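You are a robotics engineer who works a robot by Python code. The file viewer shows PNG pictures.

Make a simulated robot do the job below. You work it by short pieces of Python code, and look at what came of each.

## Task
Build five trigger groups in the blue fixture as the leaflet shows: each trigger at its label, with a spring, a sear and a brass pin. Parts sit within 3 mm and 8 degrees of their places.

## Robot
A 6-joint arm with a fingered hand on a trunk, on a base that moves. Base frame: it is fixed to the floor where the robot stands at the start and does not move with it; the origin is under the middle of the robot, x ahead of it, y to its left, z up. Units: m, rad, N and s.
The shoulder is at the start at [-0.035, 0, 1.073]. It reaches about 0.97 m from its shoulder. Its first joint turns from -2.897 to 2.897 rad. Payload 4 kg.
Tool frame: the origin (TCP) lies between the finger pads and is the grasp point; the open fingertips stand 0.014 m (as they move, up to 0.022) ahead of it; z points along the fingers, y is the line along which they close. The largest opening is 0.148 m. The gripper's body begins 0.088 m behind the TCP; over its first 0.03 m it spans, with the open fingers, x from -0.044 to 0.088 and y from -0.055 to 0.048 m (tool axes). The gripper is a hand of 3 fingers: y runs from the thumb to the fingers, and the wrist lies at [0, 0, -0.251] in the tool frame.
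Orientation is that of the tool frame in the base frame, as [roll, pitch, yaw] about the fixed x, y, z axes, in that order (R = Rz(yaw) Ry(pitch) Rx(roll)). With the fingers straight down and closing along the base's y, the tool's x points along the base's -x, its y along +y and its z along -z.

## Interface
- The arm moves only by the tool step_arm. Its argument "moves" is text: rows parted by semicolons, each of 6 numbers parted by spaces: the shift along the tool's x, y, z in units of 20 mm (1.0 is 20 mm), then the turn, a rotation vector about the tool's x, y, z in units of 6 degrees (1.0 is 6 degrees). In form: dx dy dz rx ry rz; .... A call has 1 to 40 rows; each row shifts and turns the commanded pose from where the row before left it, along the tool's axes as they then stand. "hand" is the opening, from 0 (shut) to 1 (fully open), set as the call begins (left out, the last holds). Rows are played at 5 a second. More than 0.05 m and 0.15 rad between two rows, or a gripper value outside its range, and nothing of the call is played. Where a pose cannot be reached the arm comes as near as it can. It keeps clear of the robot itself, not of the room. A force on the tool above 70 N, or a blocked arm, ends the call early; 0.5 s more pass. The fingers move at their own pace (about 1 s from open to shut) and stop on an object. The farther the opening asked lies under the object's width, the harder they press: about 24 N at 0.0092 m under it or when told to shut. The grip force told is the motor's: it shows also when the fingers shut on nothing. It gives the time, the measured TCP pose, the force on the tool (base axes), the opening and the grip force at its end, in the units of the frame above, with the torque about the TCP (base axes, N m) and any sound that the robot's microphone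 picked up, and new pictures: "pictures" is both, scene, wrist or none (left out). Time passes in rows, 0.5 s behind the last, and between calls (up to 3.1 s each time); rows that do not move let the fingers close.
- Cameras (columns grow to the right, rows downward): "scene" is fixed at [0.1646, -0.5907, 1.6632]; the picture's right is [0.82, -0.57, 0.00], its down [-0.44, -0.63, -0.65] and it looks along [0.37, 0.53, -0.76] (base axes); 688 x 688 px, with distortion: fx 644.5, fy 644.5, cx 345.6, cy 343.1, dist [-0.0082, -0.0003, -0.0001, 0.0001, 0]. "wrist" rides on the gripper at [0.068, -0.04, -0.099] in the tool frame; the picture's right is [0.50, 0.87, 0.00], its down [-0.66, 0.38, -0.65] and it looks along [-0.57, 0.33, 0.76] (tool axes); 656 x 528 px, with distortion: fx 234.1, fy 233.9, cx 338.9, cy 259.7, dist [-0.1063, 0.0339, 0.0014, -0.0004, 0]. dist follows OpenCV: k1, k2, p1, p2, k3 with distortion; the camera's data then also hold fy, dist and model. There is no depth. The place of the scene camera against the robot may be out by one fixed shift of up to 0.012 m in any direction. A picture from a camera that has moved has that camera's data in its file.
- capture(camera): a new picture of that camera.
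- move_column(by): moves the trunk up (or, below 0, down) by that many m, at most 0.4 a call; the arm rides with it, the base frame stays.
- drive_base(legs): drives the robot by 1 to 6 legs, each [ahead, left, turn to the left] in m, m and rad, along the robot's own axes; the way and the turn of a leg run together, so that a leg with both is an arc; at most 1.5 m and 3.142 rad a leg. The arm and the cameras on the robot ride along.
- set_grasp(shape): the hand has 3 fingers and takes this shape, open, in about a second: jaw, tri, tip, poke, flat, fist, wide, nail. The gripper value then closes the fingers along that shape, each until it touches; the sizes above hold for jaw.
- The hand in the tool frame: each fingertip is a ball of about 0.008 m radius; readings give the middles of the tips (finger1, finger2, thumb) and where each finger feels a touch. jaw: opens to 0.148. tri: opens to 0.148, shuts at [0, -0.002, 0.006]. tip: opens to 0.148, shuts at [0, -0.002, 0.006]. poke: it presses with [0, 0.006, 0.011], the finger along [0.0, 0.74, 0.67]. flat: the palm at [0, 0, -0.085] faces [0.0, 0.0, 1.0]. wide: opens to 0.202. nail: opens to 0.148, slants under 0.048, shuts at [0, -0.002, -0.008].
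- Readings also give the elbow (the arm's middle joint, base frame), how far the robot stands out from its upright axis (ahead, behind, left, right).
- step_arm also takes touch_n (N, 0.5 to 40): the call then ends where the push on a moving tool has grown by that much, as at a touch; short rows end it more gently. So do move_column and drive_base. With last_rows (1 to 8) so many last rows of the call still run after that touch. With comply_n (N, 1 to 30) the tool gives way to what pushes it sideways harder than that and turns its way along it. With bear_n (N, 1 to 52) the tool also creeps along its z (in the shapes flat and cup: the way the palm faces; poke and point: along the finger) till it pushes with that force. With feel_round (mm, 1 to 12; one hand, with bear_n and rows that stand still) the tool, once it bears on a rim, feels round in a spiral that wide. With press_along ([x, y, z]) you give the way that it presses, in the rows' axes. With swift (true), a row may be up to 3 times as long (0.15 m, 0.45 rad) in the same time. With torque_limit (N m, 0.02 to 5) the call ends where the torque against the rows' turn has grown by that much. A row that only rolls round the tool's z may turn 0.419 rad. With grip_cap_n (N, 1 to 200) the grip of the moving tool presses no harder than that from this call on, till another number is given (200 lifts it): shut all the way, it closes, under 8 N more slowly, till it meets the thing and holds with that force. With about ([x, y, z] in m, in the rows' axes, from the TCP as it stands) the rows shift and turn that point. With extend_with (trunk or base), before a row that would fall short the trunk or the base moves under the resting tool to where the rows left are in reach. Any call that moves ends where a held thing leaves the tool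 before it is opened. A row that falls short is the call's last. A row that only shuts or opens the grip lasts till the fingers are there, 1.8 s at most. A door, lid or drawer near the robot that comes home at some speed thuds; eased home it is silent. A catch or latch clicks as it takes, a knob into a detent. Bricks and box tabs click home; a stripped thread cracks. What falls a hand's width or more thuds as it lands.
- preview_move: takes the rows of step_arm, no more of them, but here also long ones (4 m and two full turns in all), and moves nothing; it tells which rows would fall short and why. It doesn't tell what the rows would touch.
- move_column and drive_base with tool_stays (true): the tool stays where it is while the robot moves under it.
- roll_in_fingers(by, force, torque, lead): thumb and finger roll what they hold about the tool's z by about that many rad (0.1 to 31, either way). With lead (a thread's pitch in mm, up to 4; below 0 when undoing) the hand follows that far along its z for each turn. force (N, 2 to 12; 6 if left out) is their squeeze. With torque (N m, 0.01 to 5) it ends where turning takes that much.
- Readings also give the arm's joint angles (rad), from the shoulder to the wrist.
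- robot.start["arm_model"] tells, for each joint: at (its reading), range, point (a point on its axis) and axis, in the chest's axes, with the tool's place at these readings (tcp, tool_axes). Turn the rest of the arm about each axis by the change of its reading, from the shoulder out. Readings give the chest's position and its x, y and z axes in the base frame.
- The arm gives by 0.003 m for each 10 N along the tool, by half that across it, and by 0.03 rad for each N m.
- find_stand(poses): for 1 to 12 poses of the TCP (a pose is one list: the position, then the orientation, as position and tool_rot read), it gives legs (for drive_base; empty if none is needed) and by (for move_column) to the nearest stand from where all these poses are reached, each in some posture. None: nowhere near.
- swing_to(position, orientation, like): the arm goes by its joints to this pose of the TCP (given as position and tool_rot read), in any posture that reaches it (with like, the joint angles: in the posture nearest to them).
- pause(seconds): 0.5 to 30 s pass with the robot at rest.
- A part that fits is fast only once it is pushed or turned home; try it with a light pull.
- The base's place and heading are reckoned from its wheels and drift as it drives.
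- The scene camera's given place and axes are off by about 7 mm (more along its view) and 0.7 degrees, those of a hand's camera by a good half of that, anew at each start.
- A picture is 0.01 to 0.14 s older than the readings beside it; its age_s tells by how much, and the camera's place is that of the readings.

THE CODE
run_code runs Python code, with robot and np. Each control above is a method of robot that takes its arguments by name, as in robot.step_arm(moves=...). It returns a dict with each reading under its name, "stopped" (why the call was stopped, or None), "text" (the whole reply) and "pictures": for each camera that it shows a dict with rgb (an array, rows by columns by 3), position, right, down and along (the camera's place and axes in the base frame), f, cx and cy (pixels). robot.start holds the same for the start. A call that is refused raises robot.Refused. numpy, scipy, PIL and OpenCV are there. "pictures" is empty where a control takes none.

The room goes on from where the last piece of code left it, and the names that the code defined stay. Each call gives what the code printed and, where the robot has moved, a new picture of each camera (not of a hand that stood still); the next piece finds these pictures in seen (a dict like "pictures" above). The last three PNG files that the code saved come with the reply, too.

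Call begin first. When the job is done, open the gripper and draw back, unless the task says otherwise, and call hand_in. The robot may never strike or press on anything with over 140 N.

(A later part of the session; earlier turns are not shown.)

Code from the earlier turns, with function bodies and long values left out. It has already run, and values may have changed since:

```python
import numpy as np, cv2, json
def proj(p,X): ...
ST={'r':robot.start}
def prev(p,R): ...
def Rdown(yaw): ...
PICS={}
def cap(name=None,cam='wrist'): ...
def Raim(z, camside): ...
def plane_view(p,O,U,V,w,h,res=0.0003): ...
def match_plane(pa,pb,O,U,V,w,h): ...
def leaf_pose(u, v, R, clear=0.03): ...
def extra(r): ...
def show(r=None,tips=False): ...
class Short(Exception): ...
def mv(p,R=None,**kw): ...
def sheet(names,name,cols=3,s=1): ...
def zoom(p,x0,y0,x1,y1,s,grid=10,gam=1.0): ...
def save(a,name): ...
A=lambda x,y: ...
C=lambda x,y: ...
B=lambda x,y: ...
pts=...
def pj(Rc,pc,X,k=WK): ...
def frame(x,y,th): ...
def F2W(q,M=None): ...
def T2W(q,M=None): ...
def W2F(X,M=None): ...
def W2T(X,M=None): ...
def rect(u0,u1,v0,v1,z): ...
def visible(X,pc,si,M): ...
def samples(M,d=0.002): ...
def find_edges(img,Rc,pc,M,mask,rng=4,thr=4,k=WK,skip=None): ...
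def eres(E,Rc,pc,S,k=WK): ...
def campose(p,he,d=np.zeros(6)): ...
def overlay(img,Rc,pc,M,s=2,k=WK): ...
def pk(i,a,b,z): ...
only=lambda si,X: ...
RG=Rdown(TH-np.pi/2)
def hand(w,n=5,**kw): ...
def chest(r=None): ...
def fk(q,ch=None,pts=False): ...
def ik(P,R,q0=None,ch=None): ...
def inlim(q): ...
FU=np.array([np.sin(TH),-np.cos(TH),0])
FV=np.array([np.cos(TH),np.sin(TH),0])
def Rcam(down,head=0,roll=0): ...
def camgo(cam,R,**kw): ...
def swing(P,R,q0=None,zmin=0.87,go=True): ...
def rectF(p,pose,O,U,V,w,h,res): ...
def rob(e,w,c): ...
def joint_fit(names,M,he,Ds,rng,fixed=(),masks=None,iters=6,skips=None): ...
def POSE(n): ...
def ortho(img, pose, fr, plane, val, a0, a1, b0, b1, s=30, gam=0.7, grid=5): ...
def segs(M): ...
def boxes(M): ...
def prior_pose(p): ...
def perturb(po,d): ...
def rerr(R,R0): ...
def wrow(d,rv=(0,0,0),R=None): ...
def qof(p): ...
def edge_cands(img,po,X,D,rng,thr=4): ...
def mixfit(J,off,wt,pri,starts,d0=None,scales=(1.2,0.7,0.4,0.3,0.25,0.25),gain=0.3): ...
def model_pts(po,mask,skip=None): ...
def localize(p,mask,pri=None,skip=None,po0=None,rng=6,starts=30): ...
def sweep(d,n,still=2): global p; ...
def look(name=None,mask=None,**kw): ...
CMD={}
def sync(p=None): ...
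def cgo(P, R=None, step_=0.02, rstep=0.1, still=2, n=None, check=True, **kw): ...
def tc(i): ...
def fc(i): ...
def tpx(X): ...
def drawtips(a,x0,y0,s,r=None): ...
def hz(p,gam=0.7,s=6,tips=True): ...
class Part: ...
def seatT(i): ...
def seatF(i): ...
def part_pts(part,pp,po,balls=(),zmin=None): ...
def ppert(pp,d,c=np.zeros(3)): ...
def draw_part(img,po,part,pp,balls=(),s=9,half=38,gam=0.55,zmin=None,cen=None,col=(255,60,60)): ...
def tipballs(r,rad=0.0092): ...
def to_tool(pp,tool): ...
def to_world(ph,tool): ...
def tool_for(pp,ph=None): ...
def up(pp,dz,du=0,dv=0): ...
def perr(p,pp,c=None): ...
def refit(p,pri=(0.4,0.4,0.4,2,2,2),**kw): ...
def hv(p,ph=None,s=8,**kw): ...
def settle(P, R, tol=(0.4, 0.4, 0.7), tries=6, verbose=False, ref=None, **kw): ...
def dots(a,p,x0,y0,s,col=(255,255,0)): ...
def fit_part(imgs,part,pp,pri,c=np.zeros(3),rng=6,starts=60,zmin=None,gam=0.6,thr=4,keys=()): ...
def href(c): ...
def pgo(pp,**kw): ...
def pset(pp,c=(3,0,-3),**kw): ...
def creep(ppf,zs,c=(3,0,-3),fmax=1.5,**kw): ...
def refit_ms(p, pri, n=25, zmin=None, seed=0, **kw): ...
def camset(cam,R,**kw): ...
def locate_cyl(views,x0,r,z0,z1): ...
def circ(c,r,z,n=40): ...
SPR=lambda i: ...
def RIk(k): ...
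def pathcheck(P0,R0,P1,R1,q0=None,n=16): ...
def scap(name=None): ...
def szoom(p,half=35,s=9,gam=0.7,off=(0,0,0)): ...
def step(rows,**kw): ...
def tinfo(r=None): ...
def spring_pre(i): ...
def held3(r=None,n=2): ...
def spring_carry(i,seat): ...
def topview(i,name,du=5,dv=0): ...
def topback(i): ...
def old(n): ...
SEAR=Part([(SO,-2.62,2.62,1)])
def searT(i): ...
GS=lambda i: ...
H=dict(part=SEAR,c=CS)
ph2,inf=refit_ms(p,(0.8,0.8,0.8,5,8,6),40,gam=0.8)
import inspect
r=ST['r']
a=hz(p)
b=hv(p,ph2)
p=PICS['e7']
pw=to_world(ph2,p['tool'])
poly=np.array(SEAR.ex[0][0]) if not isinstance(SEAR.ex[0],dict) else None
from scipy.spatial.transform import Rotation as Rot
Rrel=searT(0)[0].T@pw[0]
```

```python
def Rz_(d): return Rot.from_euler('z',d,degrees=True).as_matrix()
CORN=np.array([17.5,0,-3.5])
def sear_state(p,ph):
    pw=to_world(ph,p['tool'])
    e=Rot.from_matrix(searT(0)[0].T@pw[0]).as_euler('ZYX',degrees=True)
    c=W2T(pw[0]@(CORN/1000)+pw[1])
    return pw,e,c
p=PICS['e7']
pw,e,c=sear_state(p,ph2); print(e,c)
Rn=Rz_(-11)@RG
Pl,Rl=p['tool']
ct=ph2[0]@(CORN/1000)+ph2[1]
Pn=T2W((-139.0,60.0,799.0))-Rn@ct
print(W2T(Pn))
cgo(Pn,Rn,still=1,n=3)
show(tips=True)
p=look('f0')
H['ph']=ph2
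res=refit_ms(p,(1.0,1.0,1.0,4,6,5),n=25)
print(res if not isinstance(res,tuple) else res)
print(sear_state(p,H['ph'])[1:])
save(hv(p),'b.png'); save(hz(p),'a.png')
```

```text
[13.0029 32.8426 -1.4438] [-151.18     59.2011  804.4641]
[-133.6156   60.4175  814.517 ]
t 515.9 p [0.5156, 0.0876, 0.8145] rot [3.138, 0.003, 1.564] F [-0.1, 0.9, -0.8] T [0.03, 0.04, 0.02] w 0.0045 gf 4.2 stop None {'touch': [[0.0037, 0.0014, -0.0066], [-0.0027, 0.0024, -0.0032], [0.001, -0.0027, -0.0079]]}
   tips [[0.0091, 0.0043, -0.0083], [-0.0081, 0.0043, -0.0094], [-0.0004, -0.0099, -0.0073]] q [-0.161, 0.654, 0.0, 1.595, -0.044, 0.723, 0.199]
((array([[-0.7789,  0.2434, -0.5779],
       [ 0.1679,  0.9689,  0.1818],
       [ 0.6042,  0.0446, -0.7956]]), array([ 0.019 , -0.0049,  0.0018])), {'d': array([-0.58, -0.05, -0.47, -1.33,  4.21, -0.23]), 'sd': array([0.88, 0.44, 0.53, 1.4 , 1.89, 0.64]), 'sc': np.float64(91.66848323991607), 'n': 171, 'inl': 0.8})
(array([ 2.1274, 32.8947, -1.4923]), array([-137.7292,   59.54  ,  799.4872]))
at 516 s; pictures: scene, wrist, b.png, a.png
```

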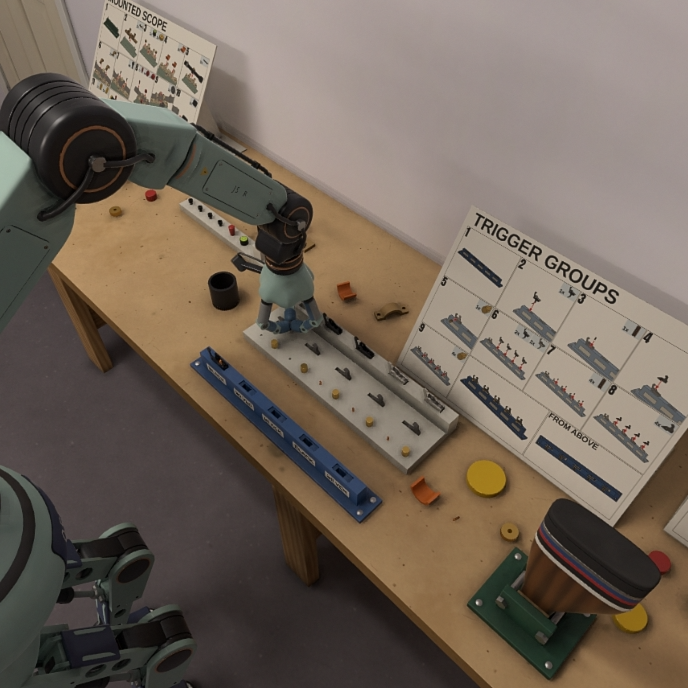

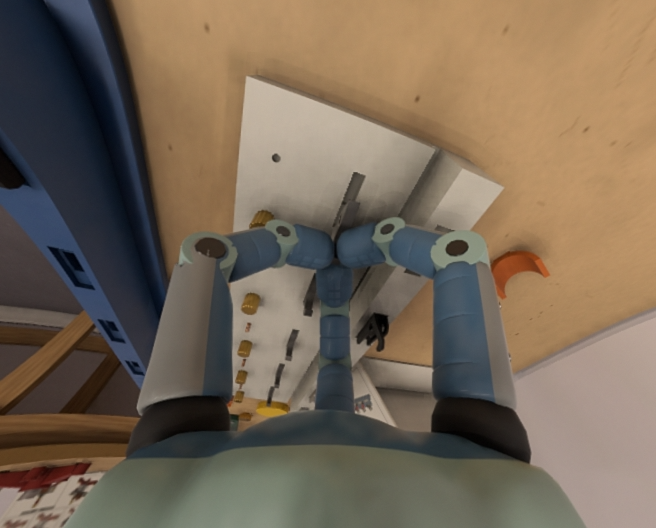

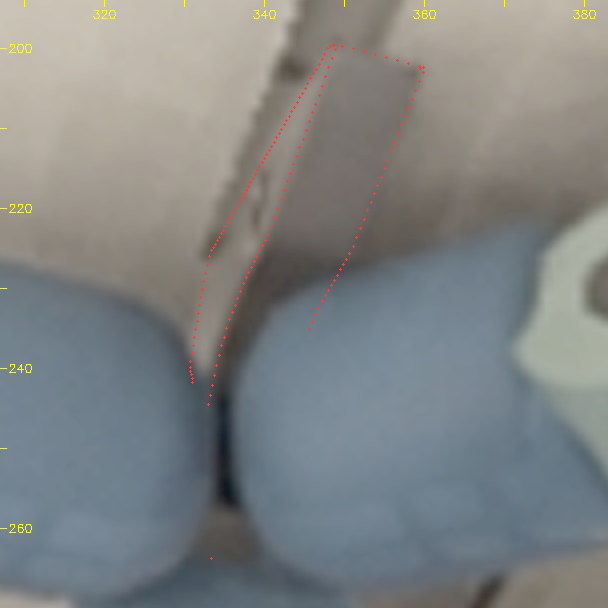

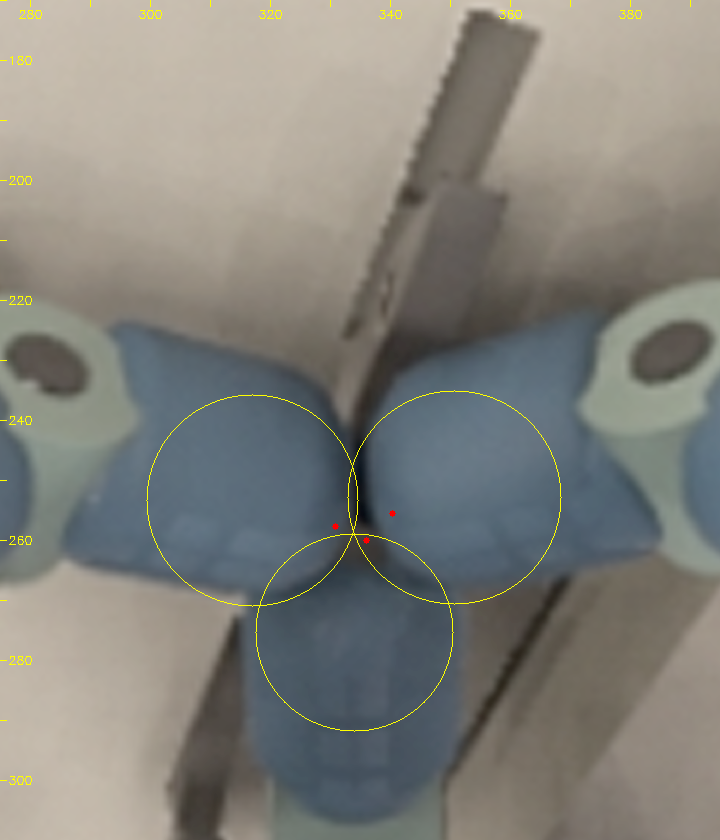

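```python
H['ph']=ph2
def corner_go(target,Rn,p,**kw):
    pw,e,c=sear_state(p,H['ph'])
    d=np.array(target)-c
    P=CMD['P']+T2W(d)-T2W((0,0,0))
    return cgo(P,Rn,**kw)
Rn=Rz_(-12)@RG
try:
    corner_go((-141.0,60.0,797.8),Rn,p,still=1,n=1)
    p=look('f1'); print(sear_state(p,H['ph'])[1:], W2T(p['tool'][0]))
    corner_go((-141.2,60.0,793.0),Rn,p,still=2,n=3,touch_n=2.0)
except Short as ex:
    print('short',ex); sync()
show(tips=True); print(ST['r']['mean force'] if 'mean force' in ST['r'] else [k for k in ST['r']])
p=look('f2'); print(sear_state(p,H['ph'])[1:], W2T(p['tool'][0]))
save(hv(p),'b.png'); save(hz(p),'a.png')
```

```text
(array([ 1.1579, 32.9018, -1.4808]), array([-142.4772,   60.3168,  797.6289])) [-137.1086   60.6558  813.1532]
t 517.7 p [0.5158, 0.0917, 0.8128] rot [3.142, 0.002, 1.545] F [0.1, -0.6, -0.2] T [0.02, 0.01, -0.01] w 0.0052 gf 3.8 stop stopped in row 2: the force on the tool changed by as much as was asked; the commanded pose now lies on the row's line, as far along as the tool got {'touch': [[0.0047, 0.0008, -0.0068], [-0.0022, 0.003, -0.0035], [0.0011, -0.0043, -0.0082]], 'stopped in row 2': "the force on the tool changed by as much as was asked; the commanded pose now lies on the row's line, as far along as the tool got"}
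short 
t 517.7 p [0.5158, 0.0917, 0.8128] rot [3.142, 0.002, 1.545] F [0.1, -0.6, -0.2] T [0.02, 0.01, -0.01] w 0.0052 gf 3.8 stop stopped in row 2: the force on the tool changed by as much as was asked; the commanded pose now lies on the row's line, as far along as the tool got {'touch': [[0.0047, 0.0008, -0.0068], [-0.0022, 0.003, -0.0035], [0.0011, -0.0043, -0.0082]], 'stopped in row 2': "the force on the tool changed by as much as was asked; the commanded pose now lies on the row's line, as far along as the tool got"}
   tips [[0.01, 0.0046, -0.0087], [-0.0074, 0.0041, -0.0099], [-0.0004, -0.0099, -0.0073]] q [-0.168, 0.661, 0.0, 1.593, -0.045, 0.719, 0.225]
['stopped', 'text', 'clock', 'position', 'tool_rot', 'force', 'torque', 'width', 'gripper_force', 'shape', 'fingertips', 'touch', 'joint angles', 'elbow', "joints allow a turn about the tool's z of", 'trunk travel left (down, up)', 'robot x, y, heading', 'stands out', 'chest position', 'chest axes', 'stopped in row 2', 'pictures']
(array([ 1.1394, 32.8971, -1.5323]), array([-141.7326,   60.0994,  796.5339])) [-136.3655   60.451   812.0585]
at 518 s; pictures: scene, wrist, b.png, a.png
```

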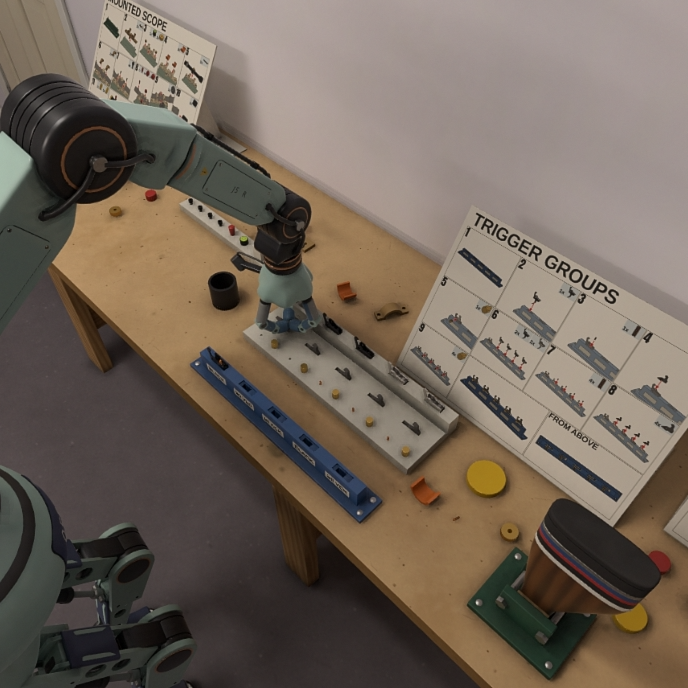

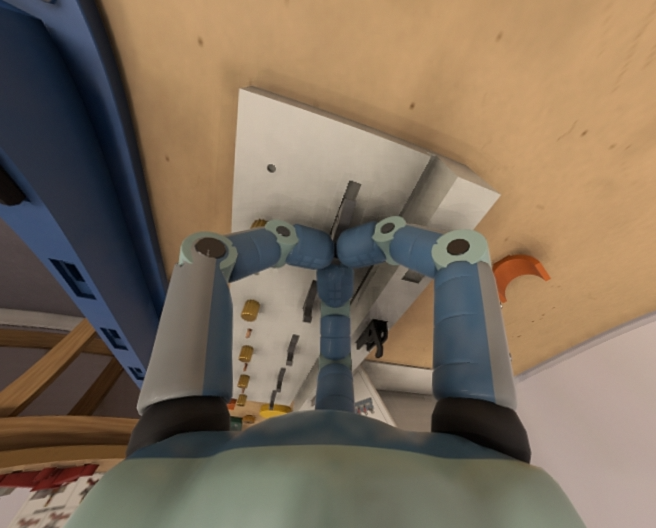

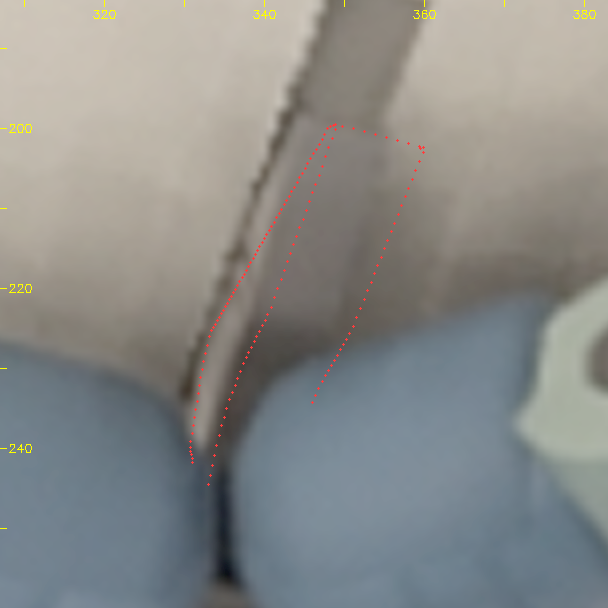

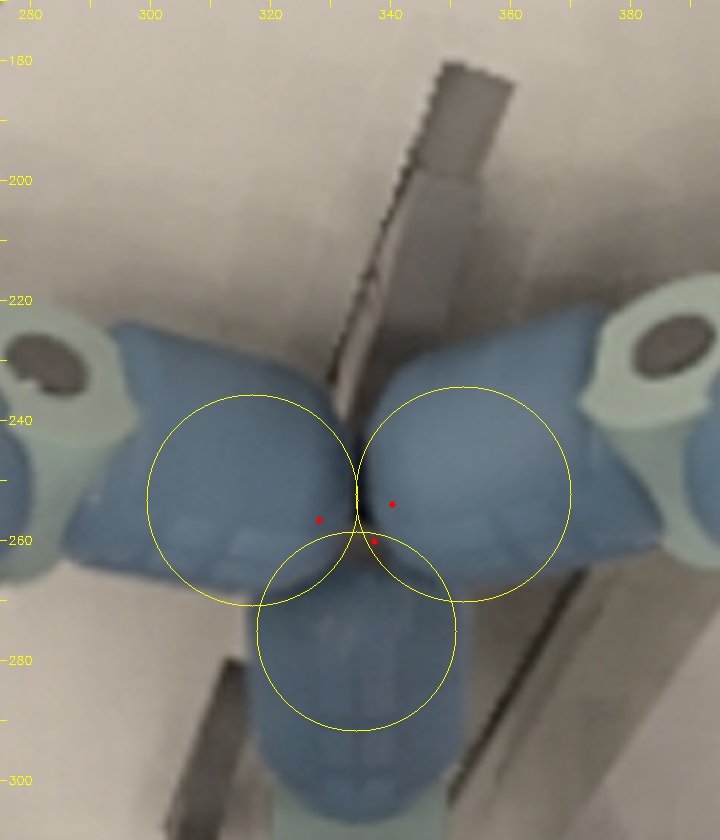

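```python
p=PICS['f2']
ph3,inf=refit_ms(p,(1.5,1.5,1.5,6,6,8),n=40)
print(inf); print(sear_state(p,ph3)[1:])
save(hv(p,ph3),'b.png')
z=zoom(p,315,172,375,252,12,grid=10,gam=0.7)
def line(A,B,n=60): return np.array([T2W(np.array(A)+(np.array(B)-np.array(A))*t) for t in np.linspace(0,1,n)])
po=p['pose']; print(type(po),len(po))
def pjp(p,X):
    return pj(p['pose'][0],p['pose'][1],np.atleast_2d(X)) if np.shape(p['pose'][0])==(3,3) else pj(p['pose'][1],p['pose'][0],np.atleast_2d(X))
uv=np.vstack([pjp(p,line((-171.1,56.8,796.54),(-135.8,56.8,796.54),30)),pjp(p,line((-171.1,63.2,796.54),(-135.8,63.2,796.54),30))])
z=dots(z,uv,315,172,12)
pw=to_world(ph3,p['tool'])
pts=np.array([pw[0]@(np.array([u,v,zz])/1000)+pw[1] for u,zz in [(17.5,-3.8),(0,-4.2),(-13.1,-4.4),(-15.1,-3.4)] for v in (-2.62,2.62)])
print(pjp(p,pts))
z=dots(z,pjp(p,pts),315,172,12,col=(255,0,0))
save(z,'a.png')
```

```text
{'d': array([-1.74,  0.94, -1.22, -5.75, -3.98,  2.63]), 'sd': array([1.24, 0.51, 0.89, 1.37, 2.67, 0.76]), 'sc': np.float64(95.28192796405348), 'n': 177, 'inl': 0.69}
(array([ 4.4833, 29.0843, -5.5674]), array([-142.129 ,   59.2916,  796.2749]))
<class 'tuple'> 2
Traceback (most recent call last):
  File "code84", line 11, in <module>
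    z=dots(z,uv,315,172,12)
  File "code44", line 3, in dots
    X,D=model_pts(p['pose'],np.zeros_like(MASK_G))
                  ~^^^^^^^^
IndexError: only integers, slices (`:`), ellipsis (`...`), numpy.newaxis (`None`) and integer or boolean arrays are valid indices
at 518 s; pictures: b.png
```

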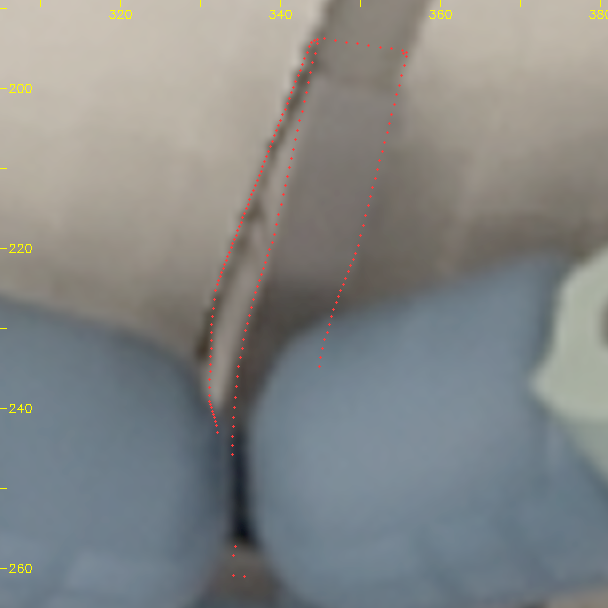

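```python
from PIL import Image, ImageDraw
import cv2
def mark(z,uv,x0,y0,s,col=(255,255,0),r=1):
    z=z.copy()
    for (x,y) in np.atleast_2d(uv):
        X=int(round((x-x0+0.5)*s)); Y=int(round((y-y0+0.5)*s))
        if 0<=X<z.shape[1] and 0<=Y<z.shape[0]: z[max(0,Y-r+1):Y+r,max(0,X-r+1):X+r]=col
    return z
def crop(p,x0,y0,x1,y1,s,lo=None,hi=None,gam=1.0):
    a=p['rgb'][y0:y1,x0:x1].astype(np.float32)
    a=cv2.resize(a,None,fx=s,fy=s,interpolation=cv2.INTER_CUBIC)
    lo=np.percentile(a,1) if lo is None else lo; hi=np.percentile(a,99) if hi is None else hi
    a=(np.clip((a-lo)/(hi-lo),0,1)**gam*255).astype(np.uint8)
    im=Image.fromarray(a); d=ImageDraw.Draw(im)
    for x in range((x0+4)//5*5,x1,5):
        d.line([((x-x0+.5)*s,0),((x-x0+.5)*s,8)],fill=(255,255,0)); 
        if x%10==0: d.text(((x-x0+.5)*s-8,9),str(x),fill=(255,255,0))
    for y in range((y0+4)//5*5,y1,5):
        d.line([(0,(y-y0+.5)*s),(8,(y-y0+.5)*s)],fill=(255,255,0)); 
        if y%10==0: d.text((9,(y-y0+.5)*s-5),str(y),fill=(255,255,0))
    return np.array(im)
outs=[]
for nm in ['f1','f2']:
    p=PICS[nm]
    z=crop(p,320,174,366,250,12,lo=60,hi=190)
    uv=np.vstack([pjp(p,line((-171.1,56.8,796.54),(-135.8,56.8,796.54),12)),pjp(p,line((-171.1,63.2,796.54),(-135.8,63.2,796.54),12))])
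    z=mark(z,uv,320,174,12,r=2)
    pw=to_world(ph2,p['tool'])
    pts=np.array([pw[0]@(np.array([u,v,zz])/1000)+pw[1] for u,zz in [(17.5,-3.8),(0,0),(-13.1,-4.4),(-15.1,-3.4)] for v in (-2.62,2.62)])
    z=mark(z,pjp(p,pts),320,174,12,col=(255,0,0),r=2)
    outs.append(z)
save(np.hstack(outs),'a.png')
```

```text
at 518 s; pictures: a.png
```

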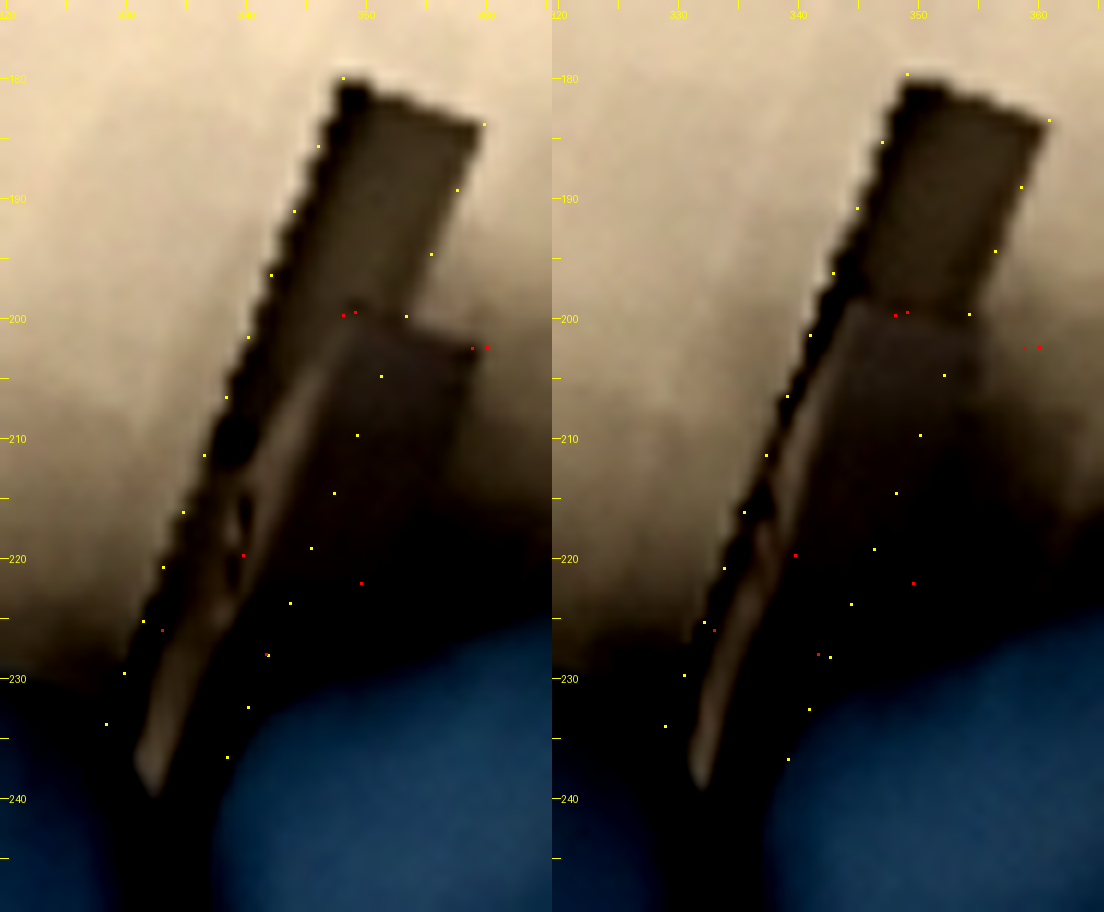

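```python
p=PICS['f2']
def tgo(Pt,R,p,**kw):
    # move so the picture-located TCP goes to T-frame point Pt
    d=T2W(Pt)-p['tool'][0]
    return cgo(CMD['P']+d,R,**kw)
print(W2T(CMD['P']))
tgo((-136.0,59.7,813.8),Rn,p,still=1,n=1)
show(tips=True)
p=look('f3'); print(sear_state(p,H['ph'])[1:], W2T(p['tool'][0]))
def slotview(nms,phs):
    outs=[]
    for nm,ph in zip(nms,phs):
        p=PICS[nm]
        z=crop(p,320,174,366,250,12,lo=40,hi=170,gam=0.8)
        uv=np.vstack([pjp(p,line((-171.1,56.8,796.54),(-135.8,56.8,796.54),12)),pjp(p,line((-171.1,63.2,796.54),(-135.8,63.2,796.54),12))])
        z=mark(z,uv,320,174,12,r=2)
        pw=to_world(ph,p['tool'])
        pts=np.array([pw[0]@(np.array([u,v,zz])/1000)+pw[1] for u,zz in [(17.5,-3.8),(0,0),(-13.1,-4.4),(-15.1,-3.4)] for v in (-2.62,2.62)])
        z=mark(z,pjp(p,pts),320,174,12,col=(255,0,0),r=2)
        outs.append(z)
    save(np.hstack(outs),'a.png')
slotview(['f1','f3'],[ph2,ph2])
```

```text
[-136.3628   60.4499  812.0585]
t 518.2 p [0.5153, 0.0908, 0.8144] rot [3.14, 0.002, 1.537] F [-0.7, 0.9, -0.9] T [-0.02, 0.01, 0.0] w 0.0052 gf 4.2 stop None {'touch': [[0.0044, 0.001, -0.0066], [-0.0026, 0.0028, -0.0041], [0.0017, -0.0037, -0.0077]]}
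   tips [[0.01, 0.0046, -0.0087], [-0.0074, 0.0041, -0.0099], [-0.0004, -0.0099, -0.0073]] q [-0.168, 0.654, 0.0, 1.6, -0.045, 0.719, 0.234]
(array([ 0.6624, 32.9042, -1.4542]), array([-141.7083,   58.9258,  798.7514])) [-136.3362   59.211   814.2756]
at 518 s; pictures: scene, wrist, a.png
```

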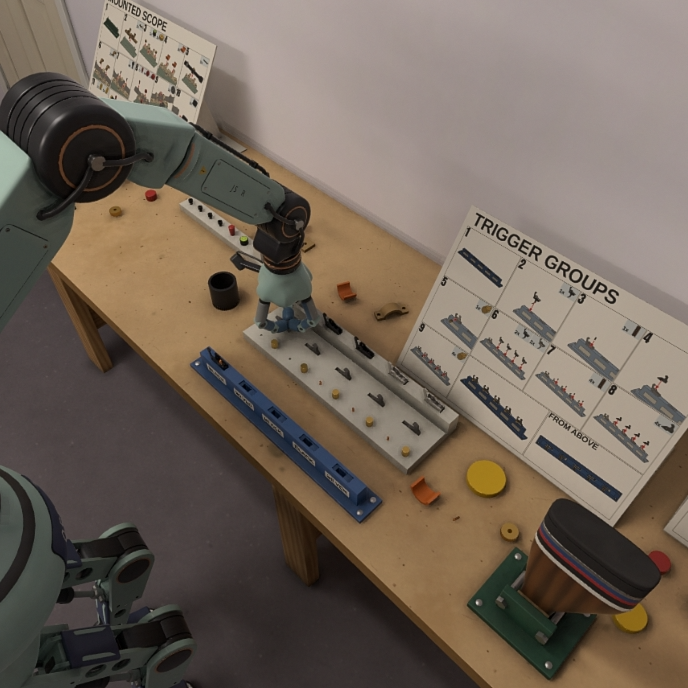

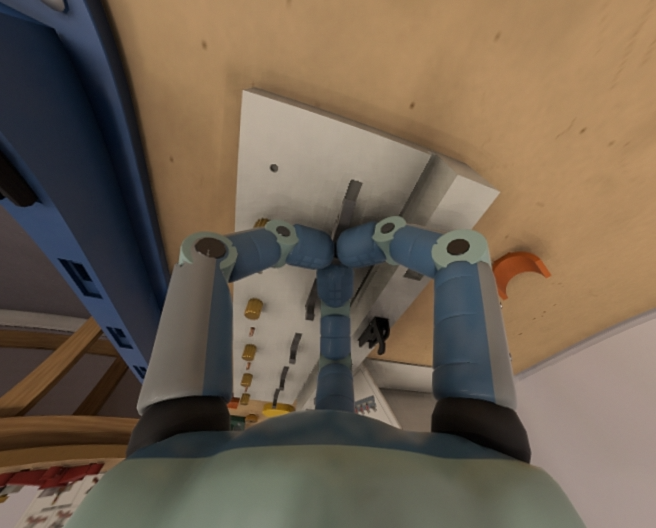

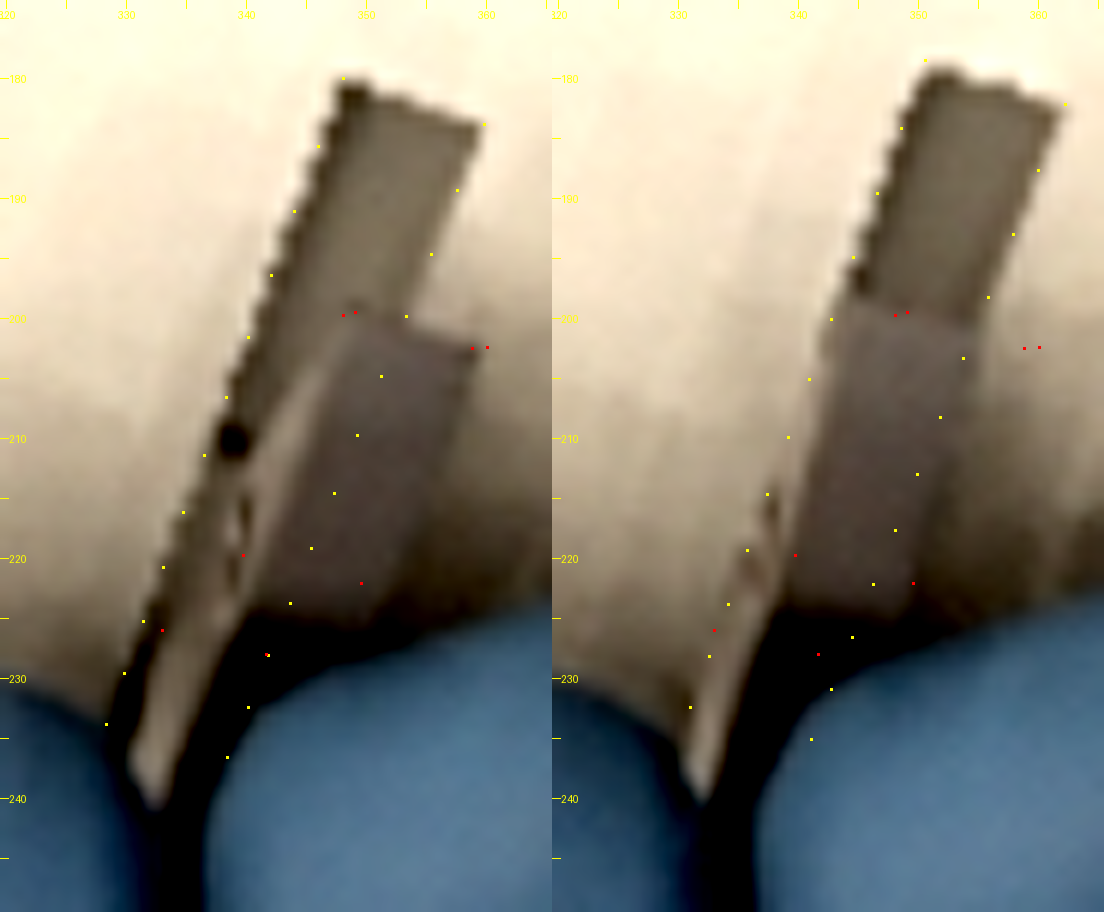

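```python
def Ru_(d): return Rot.from_rotvec(np.array(FU)*np.radians(d)).as_matrix()
def Rv_(d): return Rot.from_rotvec(np.array(FV)*np.radians(d)).as_matrix()
p=PICS['f3']
Rn=Ru_(2.0)@Rz_(-15.5)@RG
ct=ph2[0]@(CORN/1000)+ph2[1]
Pn=T2W((-141.5,59.9,798.3))-Rn@ct
print(W2T(Pn))
tgo(W2T(Pn),Rn,p,still=1,n=1)
show(tips=True)
p=look('f4'); print(sear_state(p,H['ph'])[1:], W2T(p['tool'][0]))
slotview(['f2','f4'],[ph2,ph2])
```

```text
[-136.0992   59.3522  813.8072]
t 518.7 p [0.5139, 0.0909, 0.8146] rot [3.112, -0.013, 1.476] F [0.0, -0.4, 0.2] T [0.0, 0.02, 0.04] w 0.0052 gf 4.3 stop None {'touch': [[0.0052, 0.0012, -0.0067], [-0.0015, 0.0027, -0.0035], [0.0019, -0.0035, -0.0077]]}
   tips [[0.01, 0.0046, -0.0087], [-0.0074, 0.0041, -0.0099], [-0.0004, -0.0099, -0.0073]] q [-0.164, 0.641, 0.0, 1.628, -0.038, 0.674, 0.286]
(array([-1.7049, 33.2803,  0.6539]), array([-140.9276,   60.3117,  798.9147])) [-135.4652   59.7851  814.401 ]
at 519 s; pictures: scene, wrist, a.png
```

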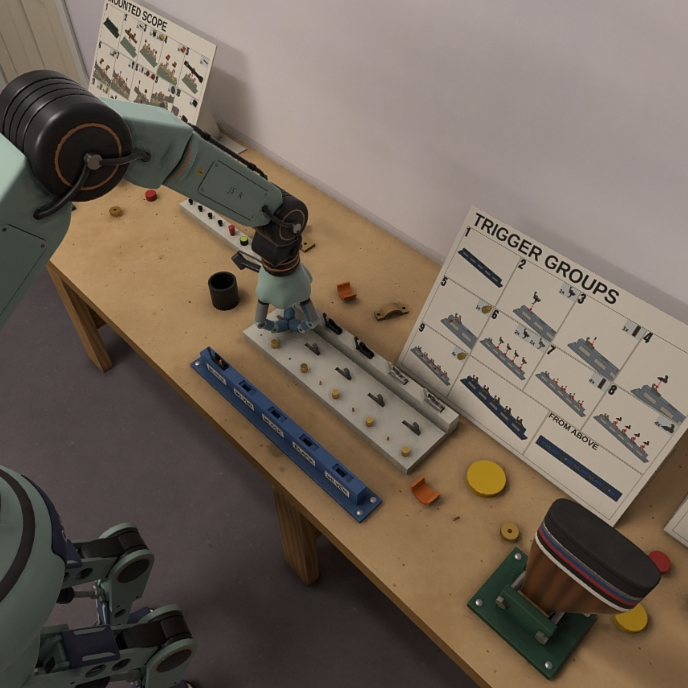

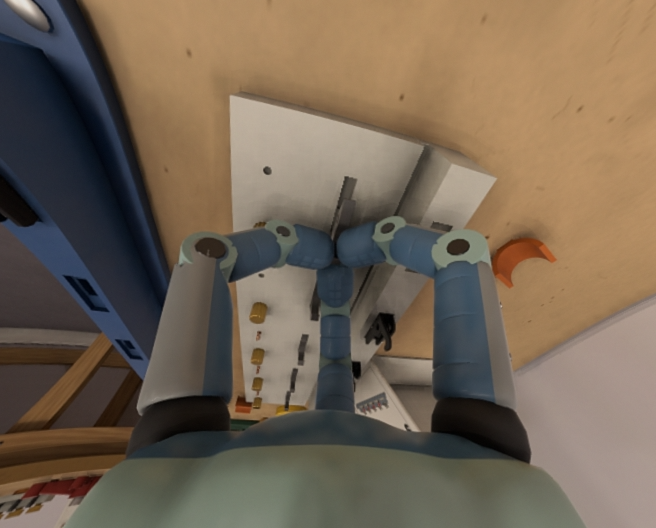

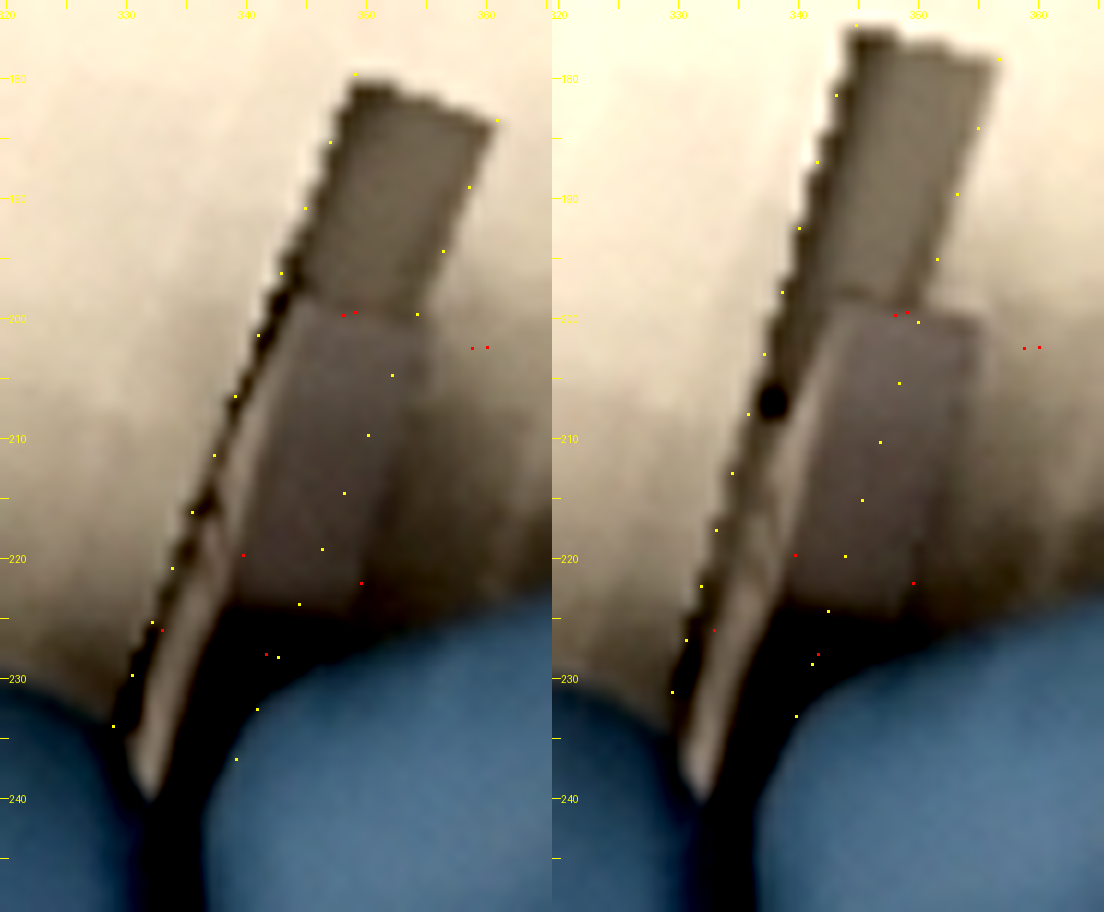

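```python
p=PICS['f4']
try:
    tgo((-135.7,59.65,808.5),Rn,p,still=2,n=4,touch_n=2.0)
except Short as ex:
    print('short',ex); sync()
show(tips=True)
p=look('f5'); print(sear_state(p,H['ph'])[1:], W2T(p['tool'][0]))
slotview(['f4','f5'],[ph2,ph2])
```

```text
t 519.8 p [0.5155, 0.0909, 0.8127] rot [3.112, -0.011, 1.478] F [-0.5, 0.6, 0.2] T [-0.01, -0.01, 0.01] w 0.0053 gf 4.0 stop stopped in row 3: the force on the tool changed by as much as was asked; the commanded pose now lies on the row's line, as far along as the tool got {'touch': [[0.0054, 0.0003, -0.0071], [-0.0017, 0.0038, -0.0044], [0.0022, -0.0038, -0.007]], 'stopped in row 3': "the force on the tool changed by as much as was asked; the commanded pose now lies on the row's line, as far along as the tool got"}
short 
t 519.8 p [0.5155, 0.0909, 0.8127] rot [3.112, -0.011, 1.478] F [-0.5, 0.6, 0.2] T [-0.01, -0.01, 0.01] w 0.0053 gf 4.0 stop stopped in row 3: the force on the tool changed by as much as was asked; the commanded pose now lies on the row's line, as far along as the tool got {'touch': [[0.0054, 0.0003, -0.0071], [-0.0017, 0.0038, -0.0044], [0.0022, -0.0038, -0.007]], 'stopped in row 3': "the force on the tool changed by as much as was asked; the commanded pose now lies on the row's line, as far along as the tool got"}
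   tips [[0.01, 0.0046, -0.0087], [-0.0074, 0.0041, -0.0099], [-0.0004, -0.0099, -0.0073]] q [-0.164, 0.646, 0.0, 1.628, -0.038, 0.668, 0.286]
(array([-1.7551, 33.2266,  0.5742]), array([-141.0543,   60.6523,  796.4353])) [-135.6059   60.1435  811.9272]
at 520 s; pictures: scene, wrist, a.png
```

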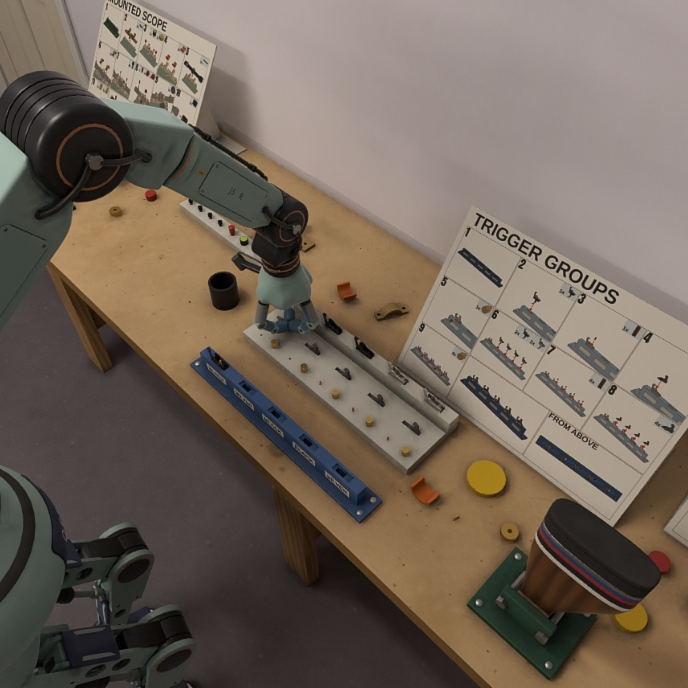

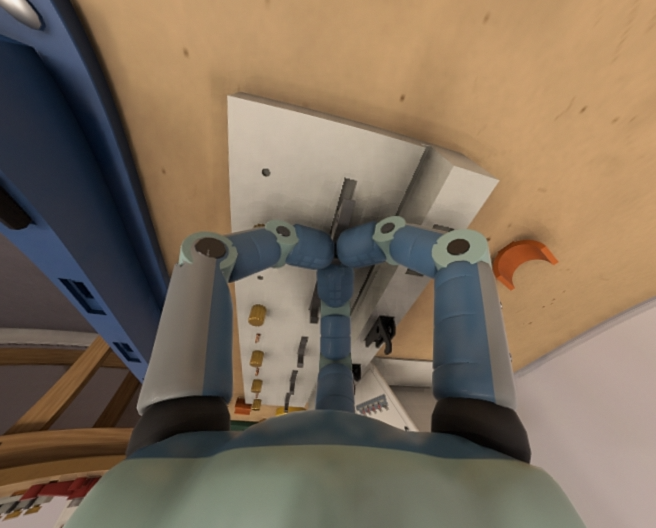

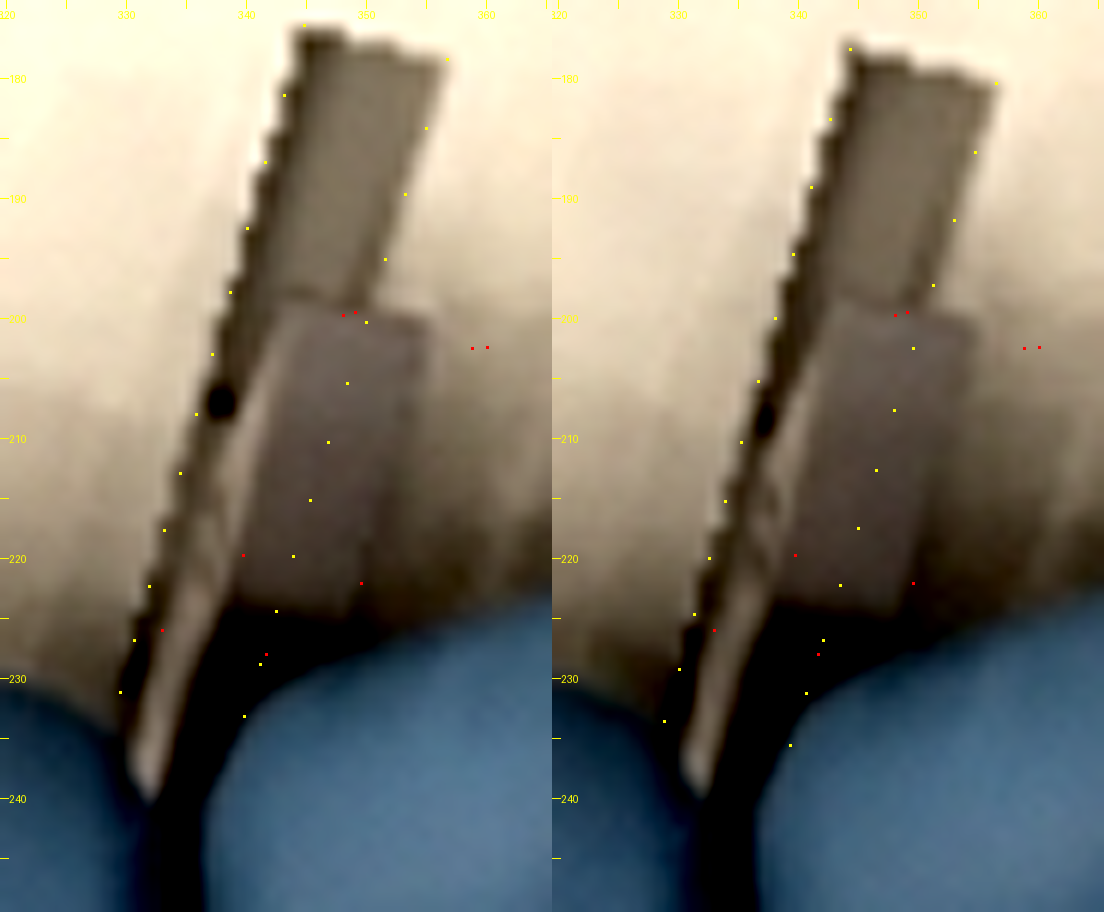

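```python
s=seen['scene']
print(s.keys())
z=crop(s,262,305,322,360,14,gam=0.8)
pw=to_world(ph2,PICS['f5']['tool'])
pts=np.array([pw[0]@(np.array([u,-2.6,zz])/1000)+pw[1] for u,zz in poly])
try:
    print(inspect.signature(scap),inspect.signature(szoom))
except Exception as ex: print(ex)
uv=np.array([proj(s,X) for X in pts]); print(uv.round(1)[[0,10,15,16]])
uvs=np.array([proj(s,T2W(x)) for x in [(-135.8,56.8,796.54),(-135.8,63.2,796.54),(-171.1,56.8,796.54),(tc(0)+23,18,809.5)]]); print(uvs)
z=mark(z,uv,262,305,14,col=(255,0,0),r=2); z=mark(z,uvs,262,305,14,r=2)
save(z,'a.png')
outs=[crop(PICS[n],318,180,368,250,6,lo=30,hi=180,gam=0.8) for n in ['e0','e1','e2','e3','e4','e5','e6','e7']]
for n in ['e0','e1','e2','e3','e4','e5','e6','e7']:
    print(n, W2T(PICS[n]['tool'][0]) if 'tool' in PICS[n] else None, PICS[n]['r'].get('touch'), PICS[n]['r'].get('width'))
save(np.vstack([np.hstack(outs[:4]),np.hstack(outs[4:])]),'b.png')
```

```text
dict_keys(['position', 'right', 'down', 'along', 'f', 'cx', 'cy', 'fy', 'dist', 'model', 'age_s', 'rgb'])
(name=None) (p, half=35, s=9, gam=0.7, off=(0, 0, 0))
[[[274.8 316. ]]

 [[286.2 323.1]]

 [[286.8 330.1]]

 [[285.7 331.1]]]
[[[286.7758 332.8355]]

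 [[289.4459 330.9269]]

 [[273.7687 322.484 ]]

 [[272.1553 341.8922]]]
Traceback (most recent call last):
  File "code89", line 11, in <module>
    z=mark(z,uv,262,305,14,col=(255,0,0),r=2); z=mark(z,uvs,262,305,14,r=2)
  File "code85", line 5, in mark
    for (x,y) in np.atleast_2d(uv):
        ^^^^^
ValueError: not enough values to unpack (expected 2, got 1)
at 520 s; pictures: none, as the robot has not moved
```

```python
z=crop(s,262,305,322,360,14,gam=0.8)
z=mark(z,uv.reshape(-1,2),262,305,14,col=(255,0,0),r=2); z=mark(z,uvs.reshape(-1,2),262,305,14,r=2)
save(z,'a.png')
outs=[crop(PICS[n],318,180,368,250,6,lo=30,hi=180,gam=0.8) for n in ['e0','e1','e2','e3','e4','e5','e6','e7']]
for n in ['e0','e1','e2','e3','e4','e5','e6','e7']:
    print(n, W2T(PICS[n]['tool'][0]) if 'tool' in PICS[n] else None, PICS[n]['r'].get('touch'), PICS[n]['r'].get('width'))
save(np.vstack([np.hstack(outs[:4]),np.hstack(outs[4:])]),'b.png')
print(list(PICS.keys()))
```

```text
e0 [-146.3613   60.6525  825.4371] None 0.0214
e1 [-145.9111   61.0592  805.868 ] None 0.0214
e2 [-145.8438   61.058   805.8863] [[0.0049, 0.0009, -0.0092], [-0.0058, 0.0018, -0.0075], [0.0002, -0.0038, -0.0084]] 0.0056
e3 [-146.3856   60.4402  808.9573] [[0.0052, 0.0012, -0.0092], [-0.005, 0.0019, -0.0068], [-0.0005, -0.0046, -0.0086]] 0.0057
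e4 [-146.3818   60.4352  808.9574] [[0.005, 0.0008, -0.0091], [-0.005, 0.0017, -0.0077], [0.0001, -0.0042, -0.0076]] 0.0057
e5 [-145.9976   60.6053  820.0444] [[0.0048, 0.0017, -0.0084], [-0.0017, 0.0029, -0.0058], [0.0019, -0.004, -0.0091]] 0.0057
e6 [-146.0017   60.6004  820.0379] [[0.0048, 0.0017, -0.0084], [-0.0017, 0.0029, -0.0058], [0.0019, -0.004, -0.0091]] 0.0057
e7 [-146.0085   60.6213  819.9941] [[0.0041, 0.0023, -0.0063], [-0.0021, 0.0024, -0.0038], [0.0001, -0.003, -0.0074]] 0.0045
['a1', 'l1', 'l2', 'p3', 'p2', 'p5', 'p10', 'p11', 'c0', 'c1', 'c2', 'c3', 'c4', 'c5', 'c6', 'c7', 'c8', 'c9', 'tip0.30', 'tip0.15', 'tip0.08', 'tip0.00', 'nail0.30', 'nail0.15', 'nail0.08', 'nail0.00', 'jaw0.30', 'jaw0.15', 'jaw0.08', 'jaw0.00', 's1', 's2', 's3', 's4', 's5', 'lab', 't1', 't2', 't3', 'g0', 'g1', 'g2', 'g3', 'g4', 'g5', 'g6', 'g7', 'f1', 'k1', 'k2', 'k3', 'pv1', 'i1', 'i2', 'i3', 'i4', 'k4', 'k5', 'e0', 'e1', 'e2', 'e3', 'e4', 'e5', 'e6', 'e7', 'f0', 'f2', 'f3', 'f4', 'f5']
at 520 s; pictures: a.png, b.png
```

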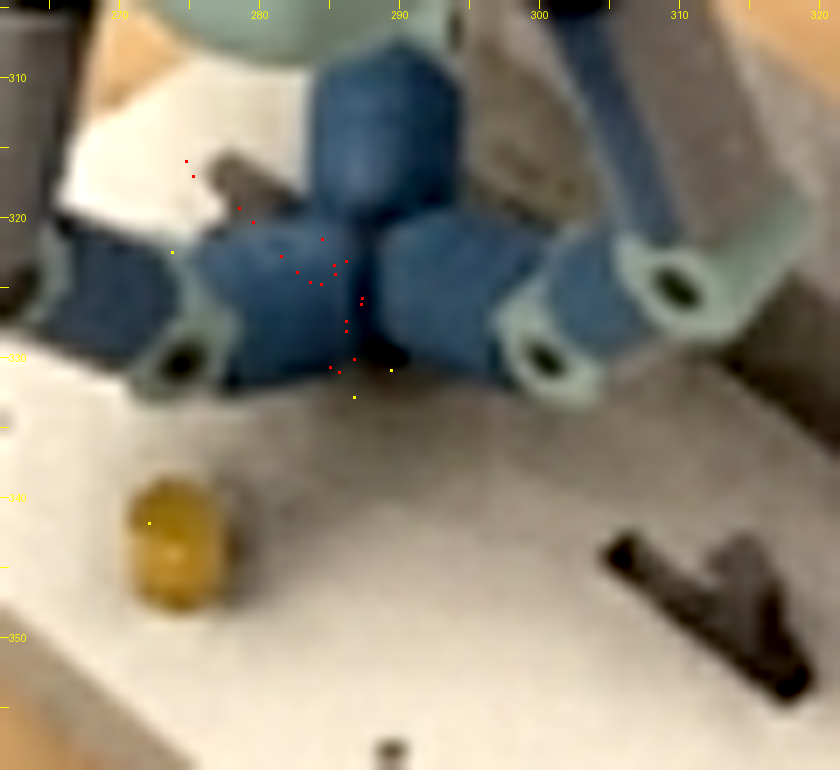

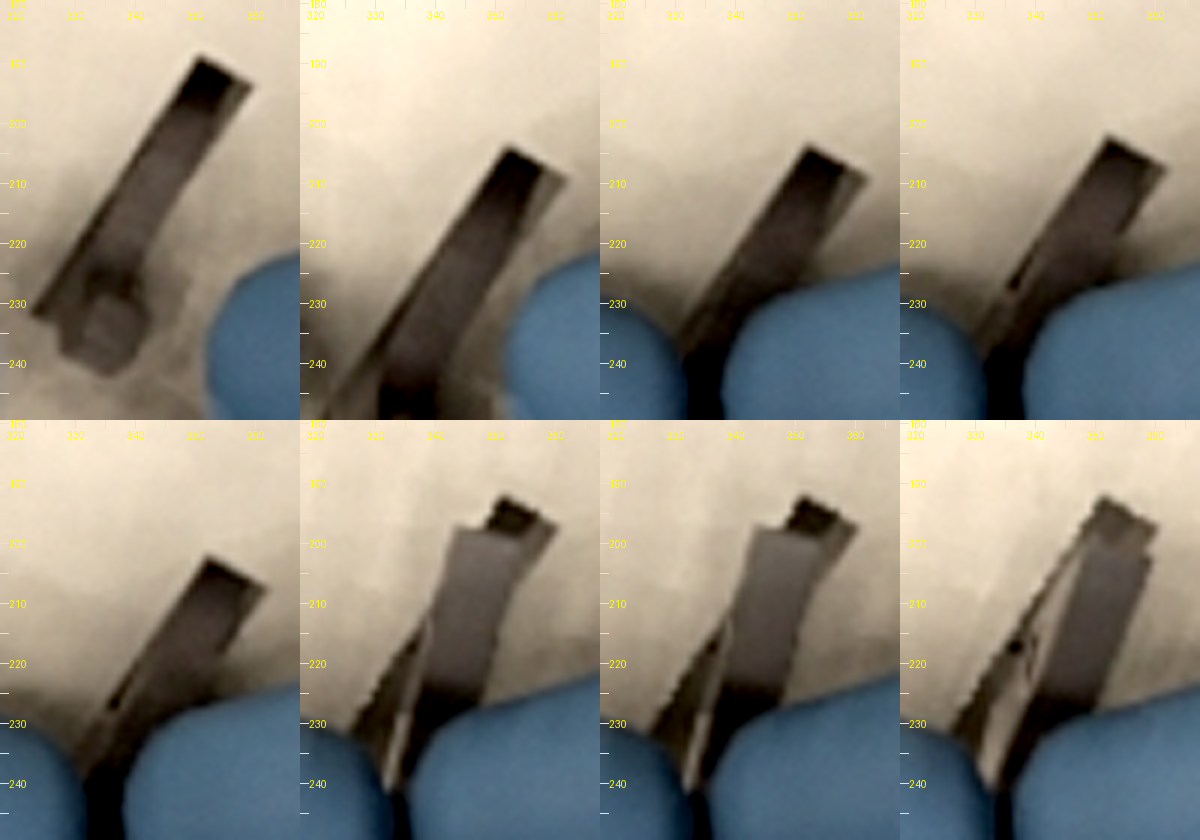

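```python
p=PICS['f5']
try:
    tgo((-139.6,59.8,813.8),Rn,p,still=1,n=1)
    p=look('f6'); print(sear_state(p,H['ph'])[1:], W2T(p['tool'][0]))
    tgo((-139.6,59.7,808.5),Rn,p,still=2,n=4,touch_n=2.0)
except Short as ex:
    print('short',ex); sync()
show(tips=True)
p=look('f7'); print(sear_state(p,H['ph'])[1:], W2T(p['tool'][0]))
slotview(['f6','f7'],[ph2,ph2])
```

```text
(array([-1.4768, 32.9167,  1.0604]), array([-145.0983,   60.9097,  798.505 ])) [-139.7366   60.2943  814.0233]
t 522.0 p [0.5136, 0.0935, 0.8096] rot [3.103, -0.006, 1.477] F [0.03, 0.2, 0.14] T [-0.04, 0.0, 0.02] w 0.0038 gf 3.4 stop None {'touch': [[0.0049, 0.0014, -0.0065], [-0.0019, 0.0029, -0.003], [0.0008, -0.0023, -0.0088]]}
   tips [[0.0103, 0.0049, -0.0084], [-0.0085, 0.0032, -0.0103], [0.0002, -0.0092, -0.008]] q [-0.171, 0.646, 0.0, 1.639, -0.052, 0.653, 0.304]
(array([-1.4916, 32.893 ,  1.0141]), array([-143.9049,   59.8511,  793.5897])) [-138.5493   59.2473  809.1105]
at 522 s; pictures: scene, wrist, a.png
```

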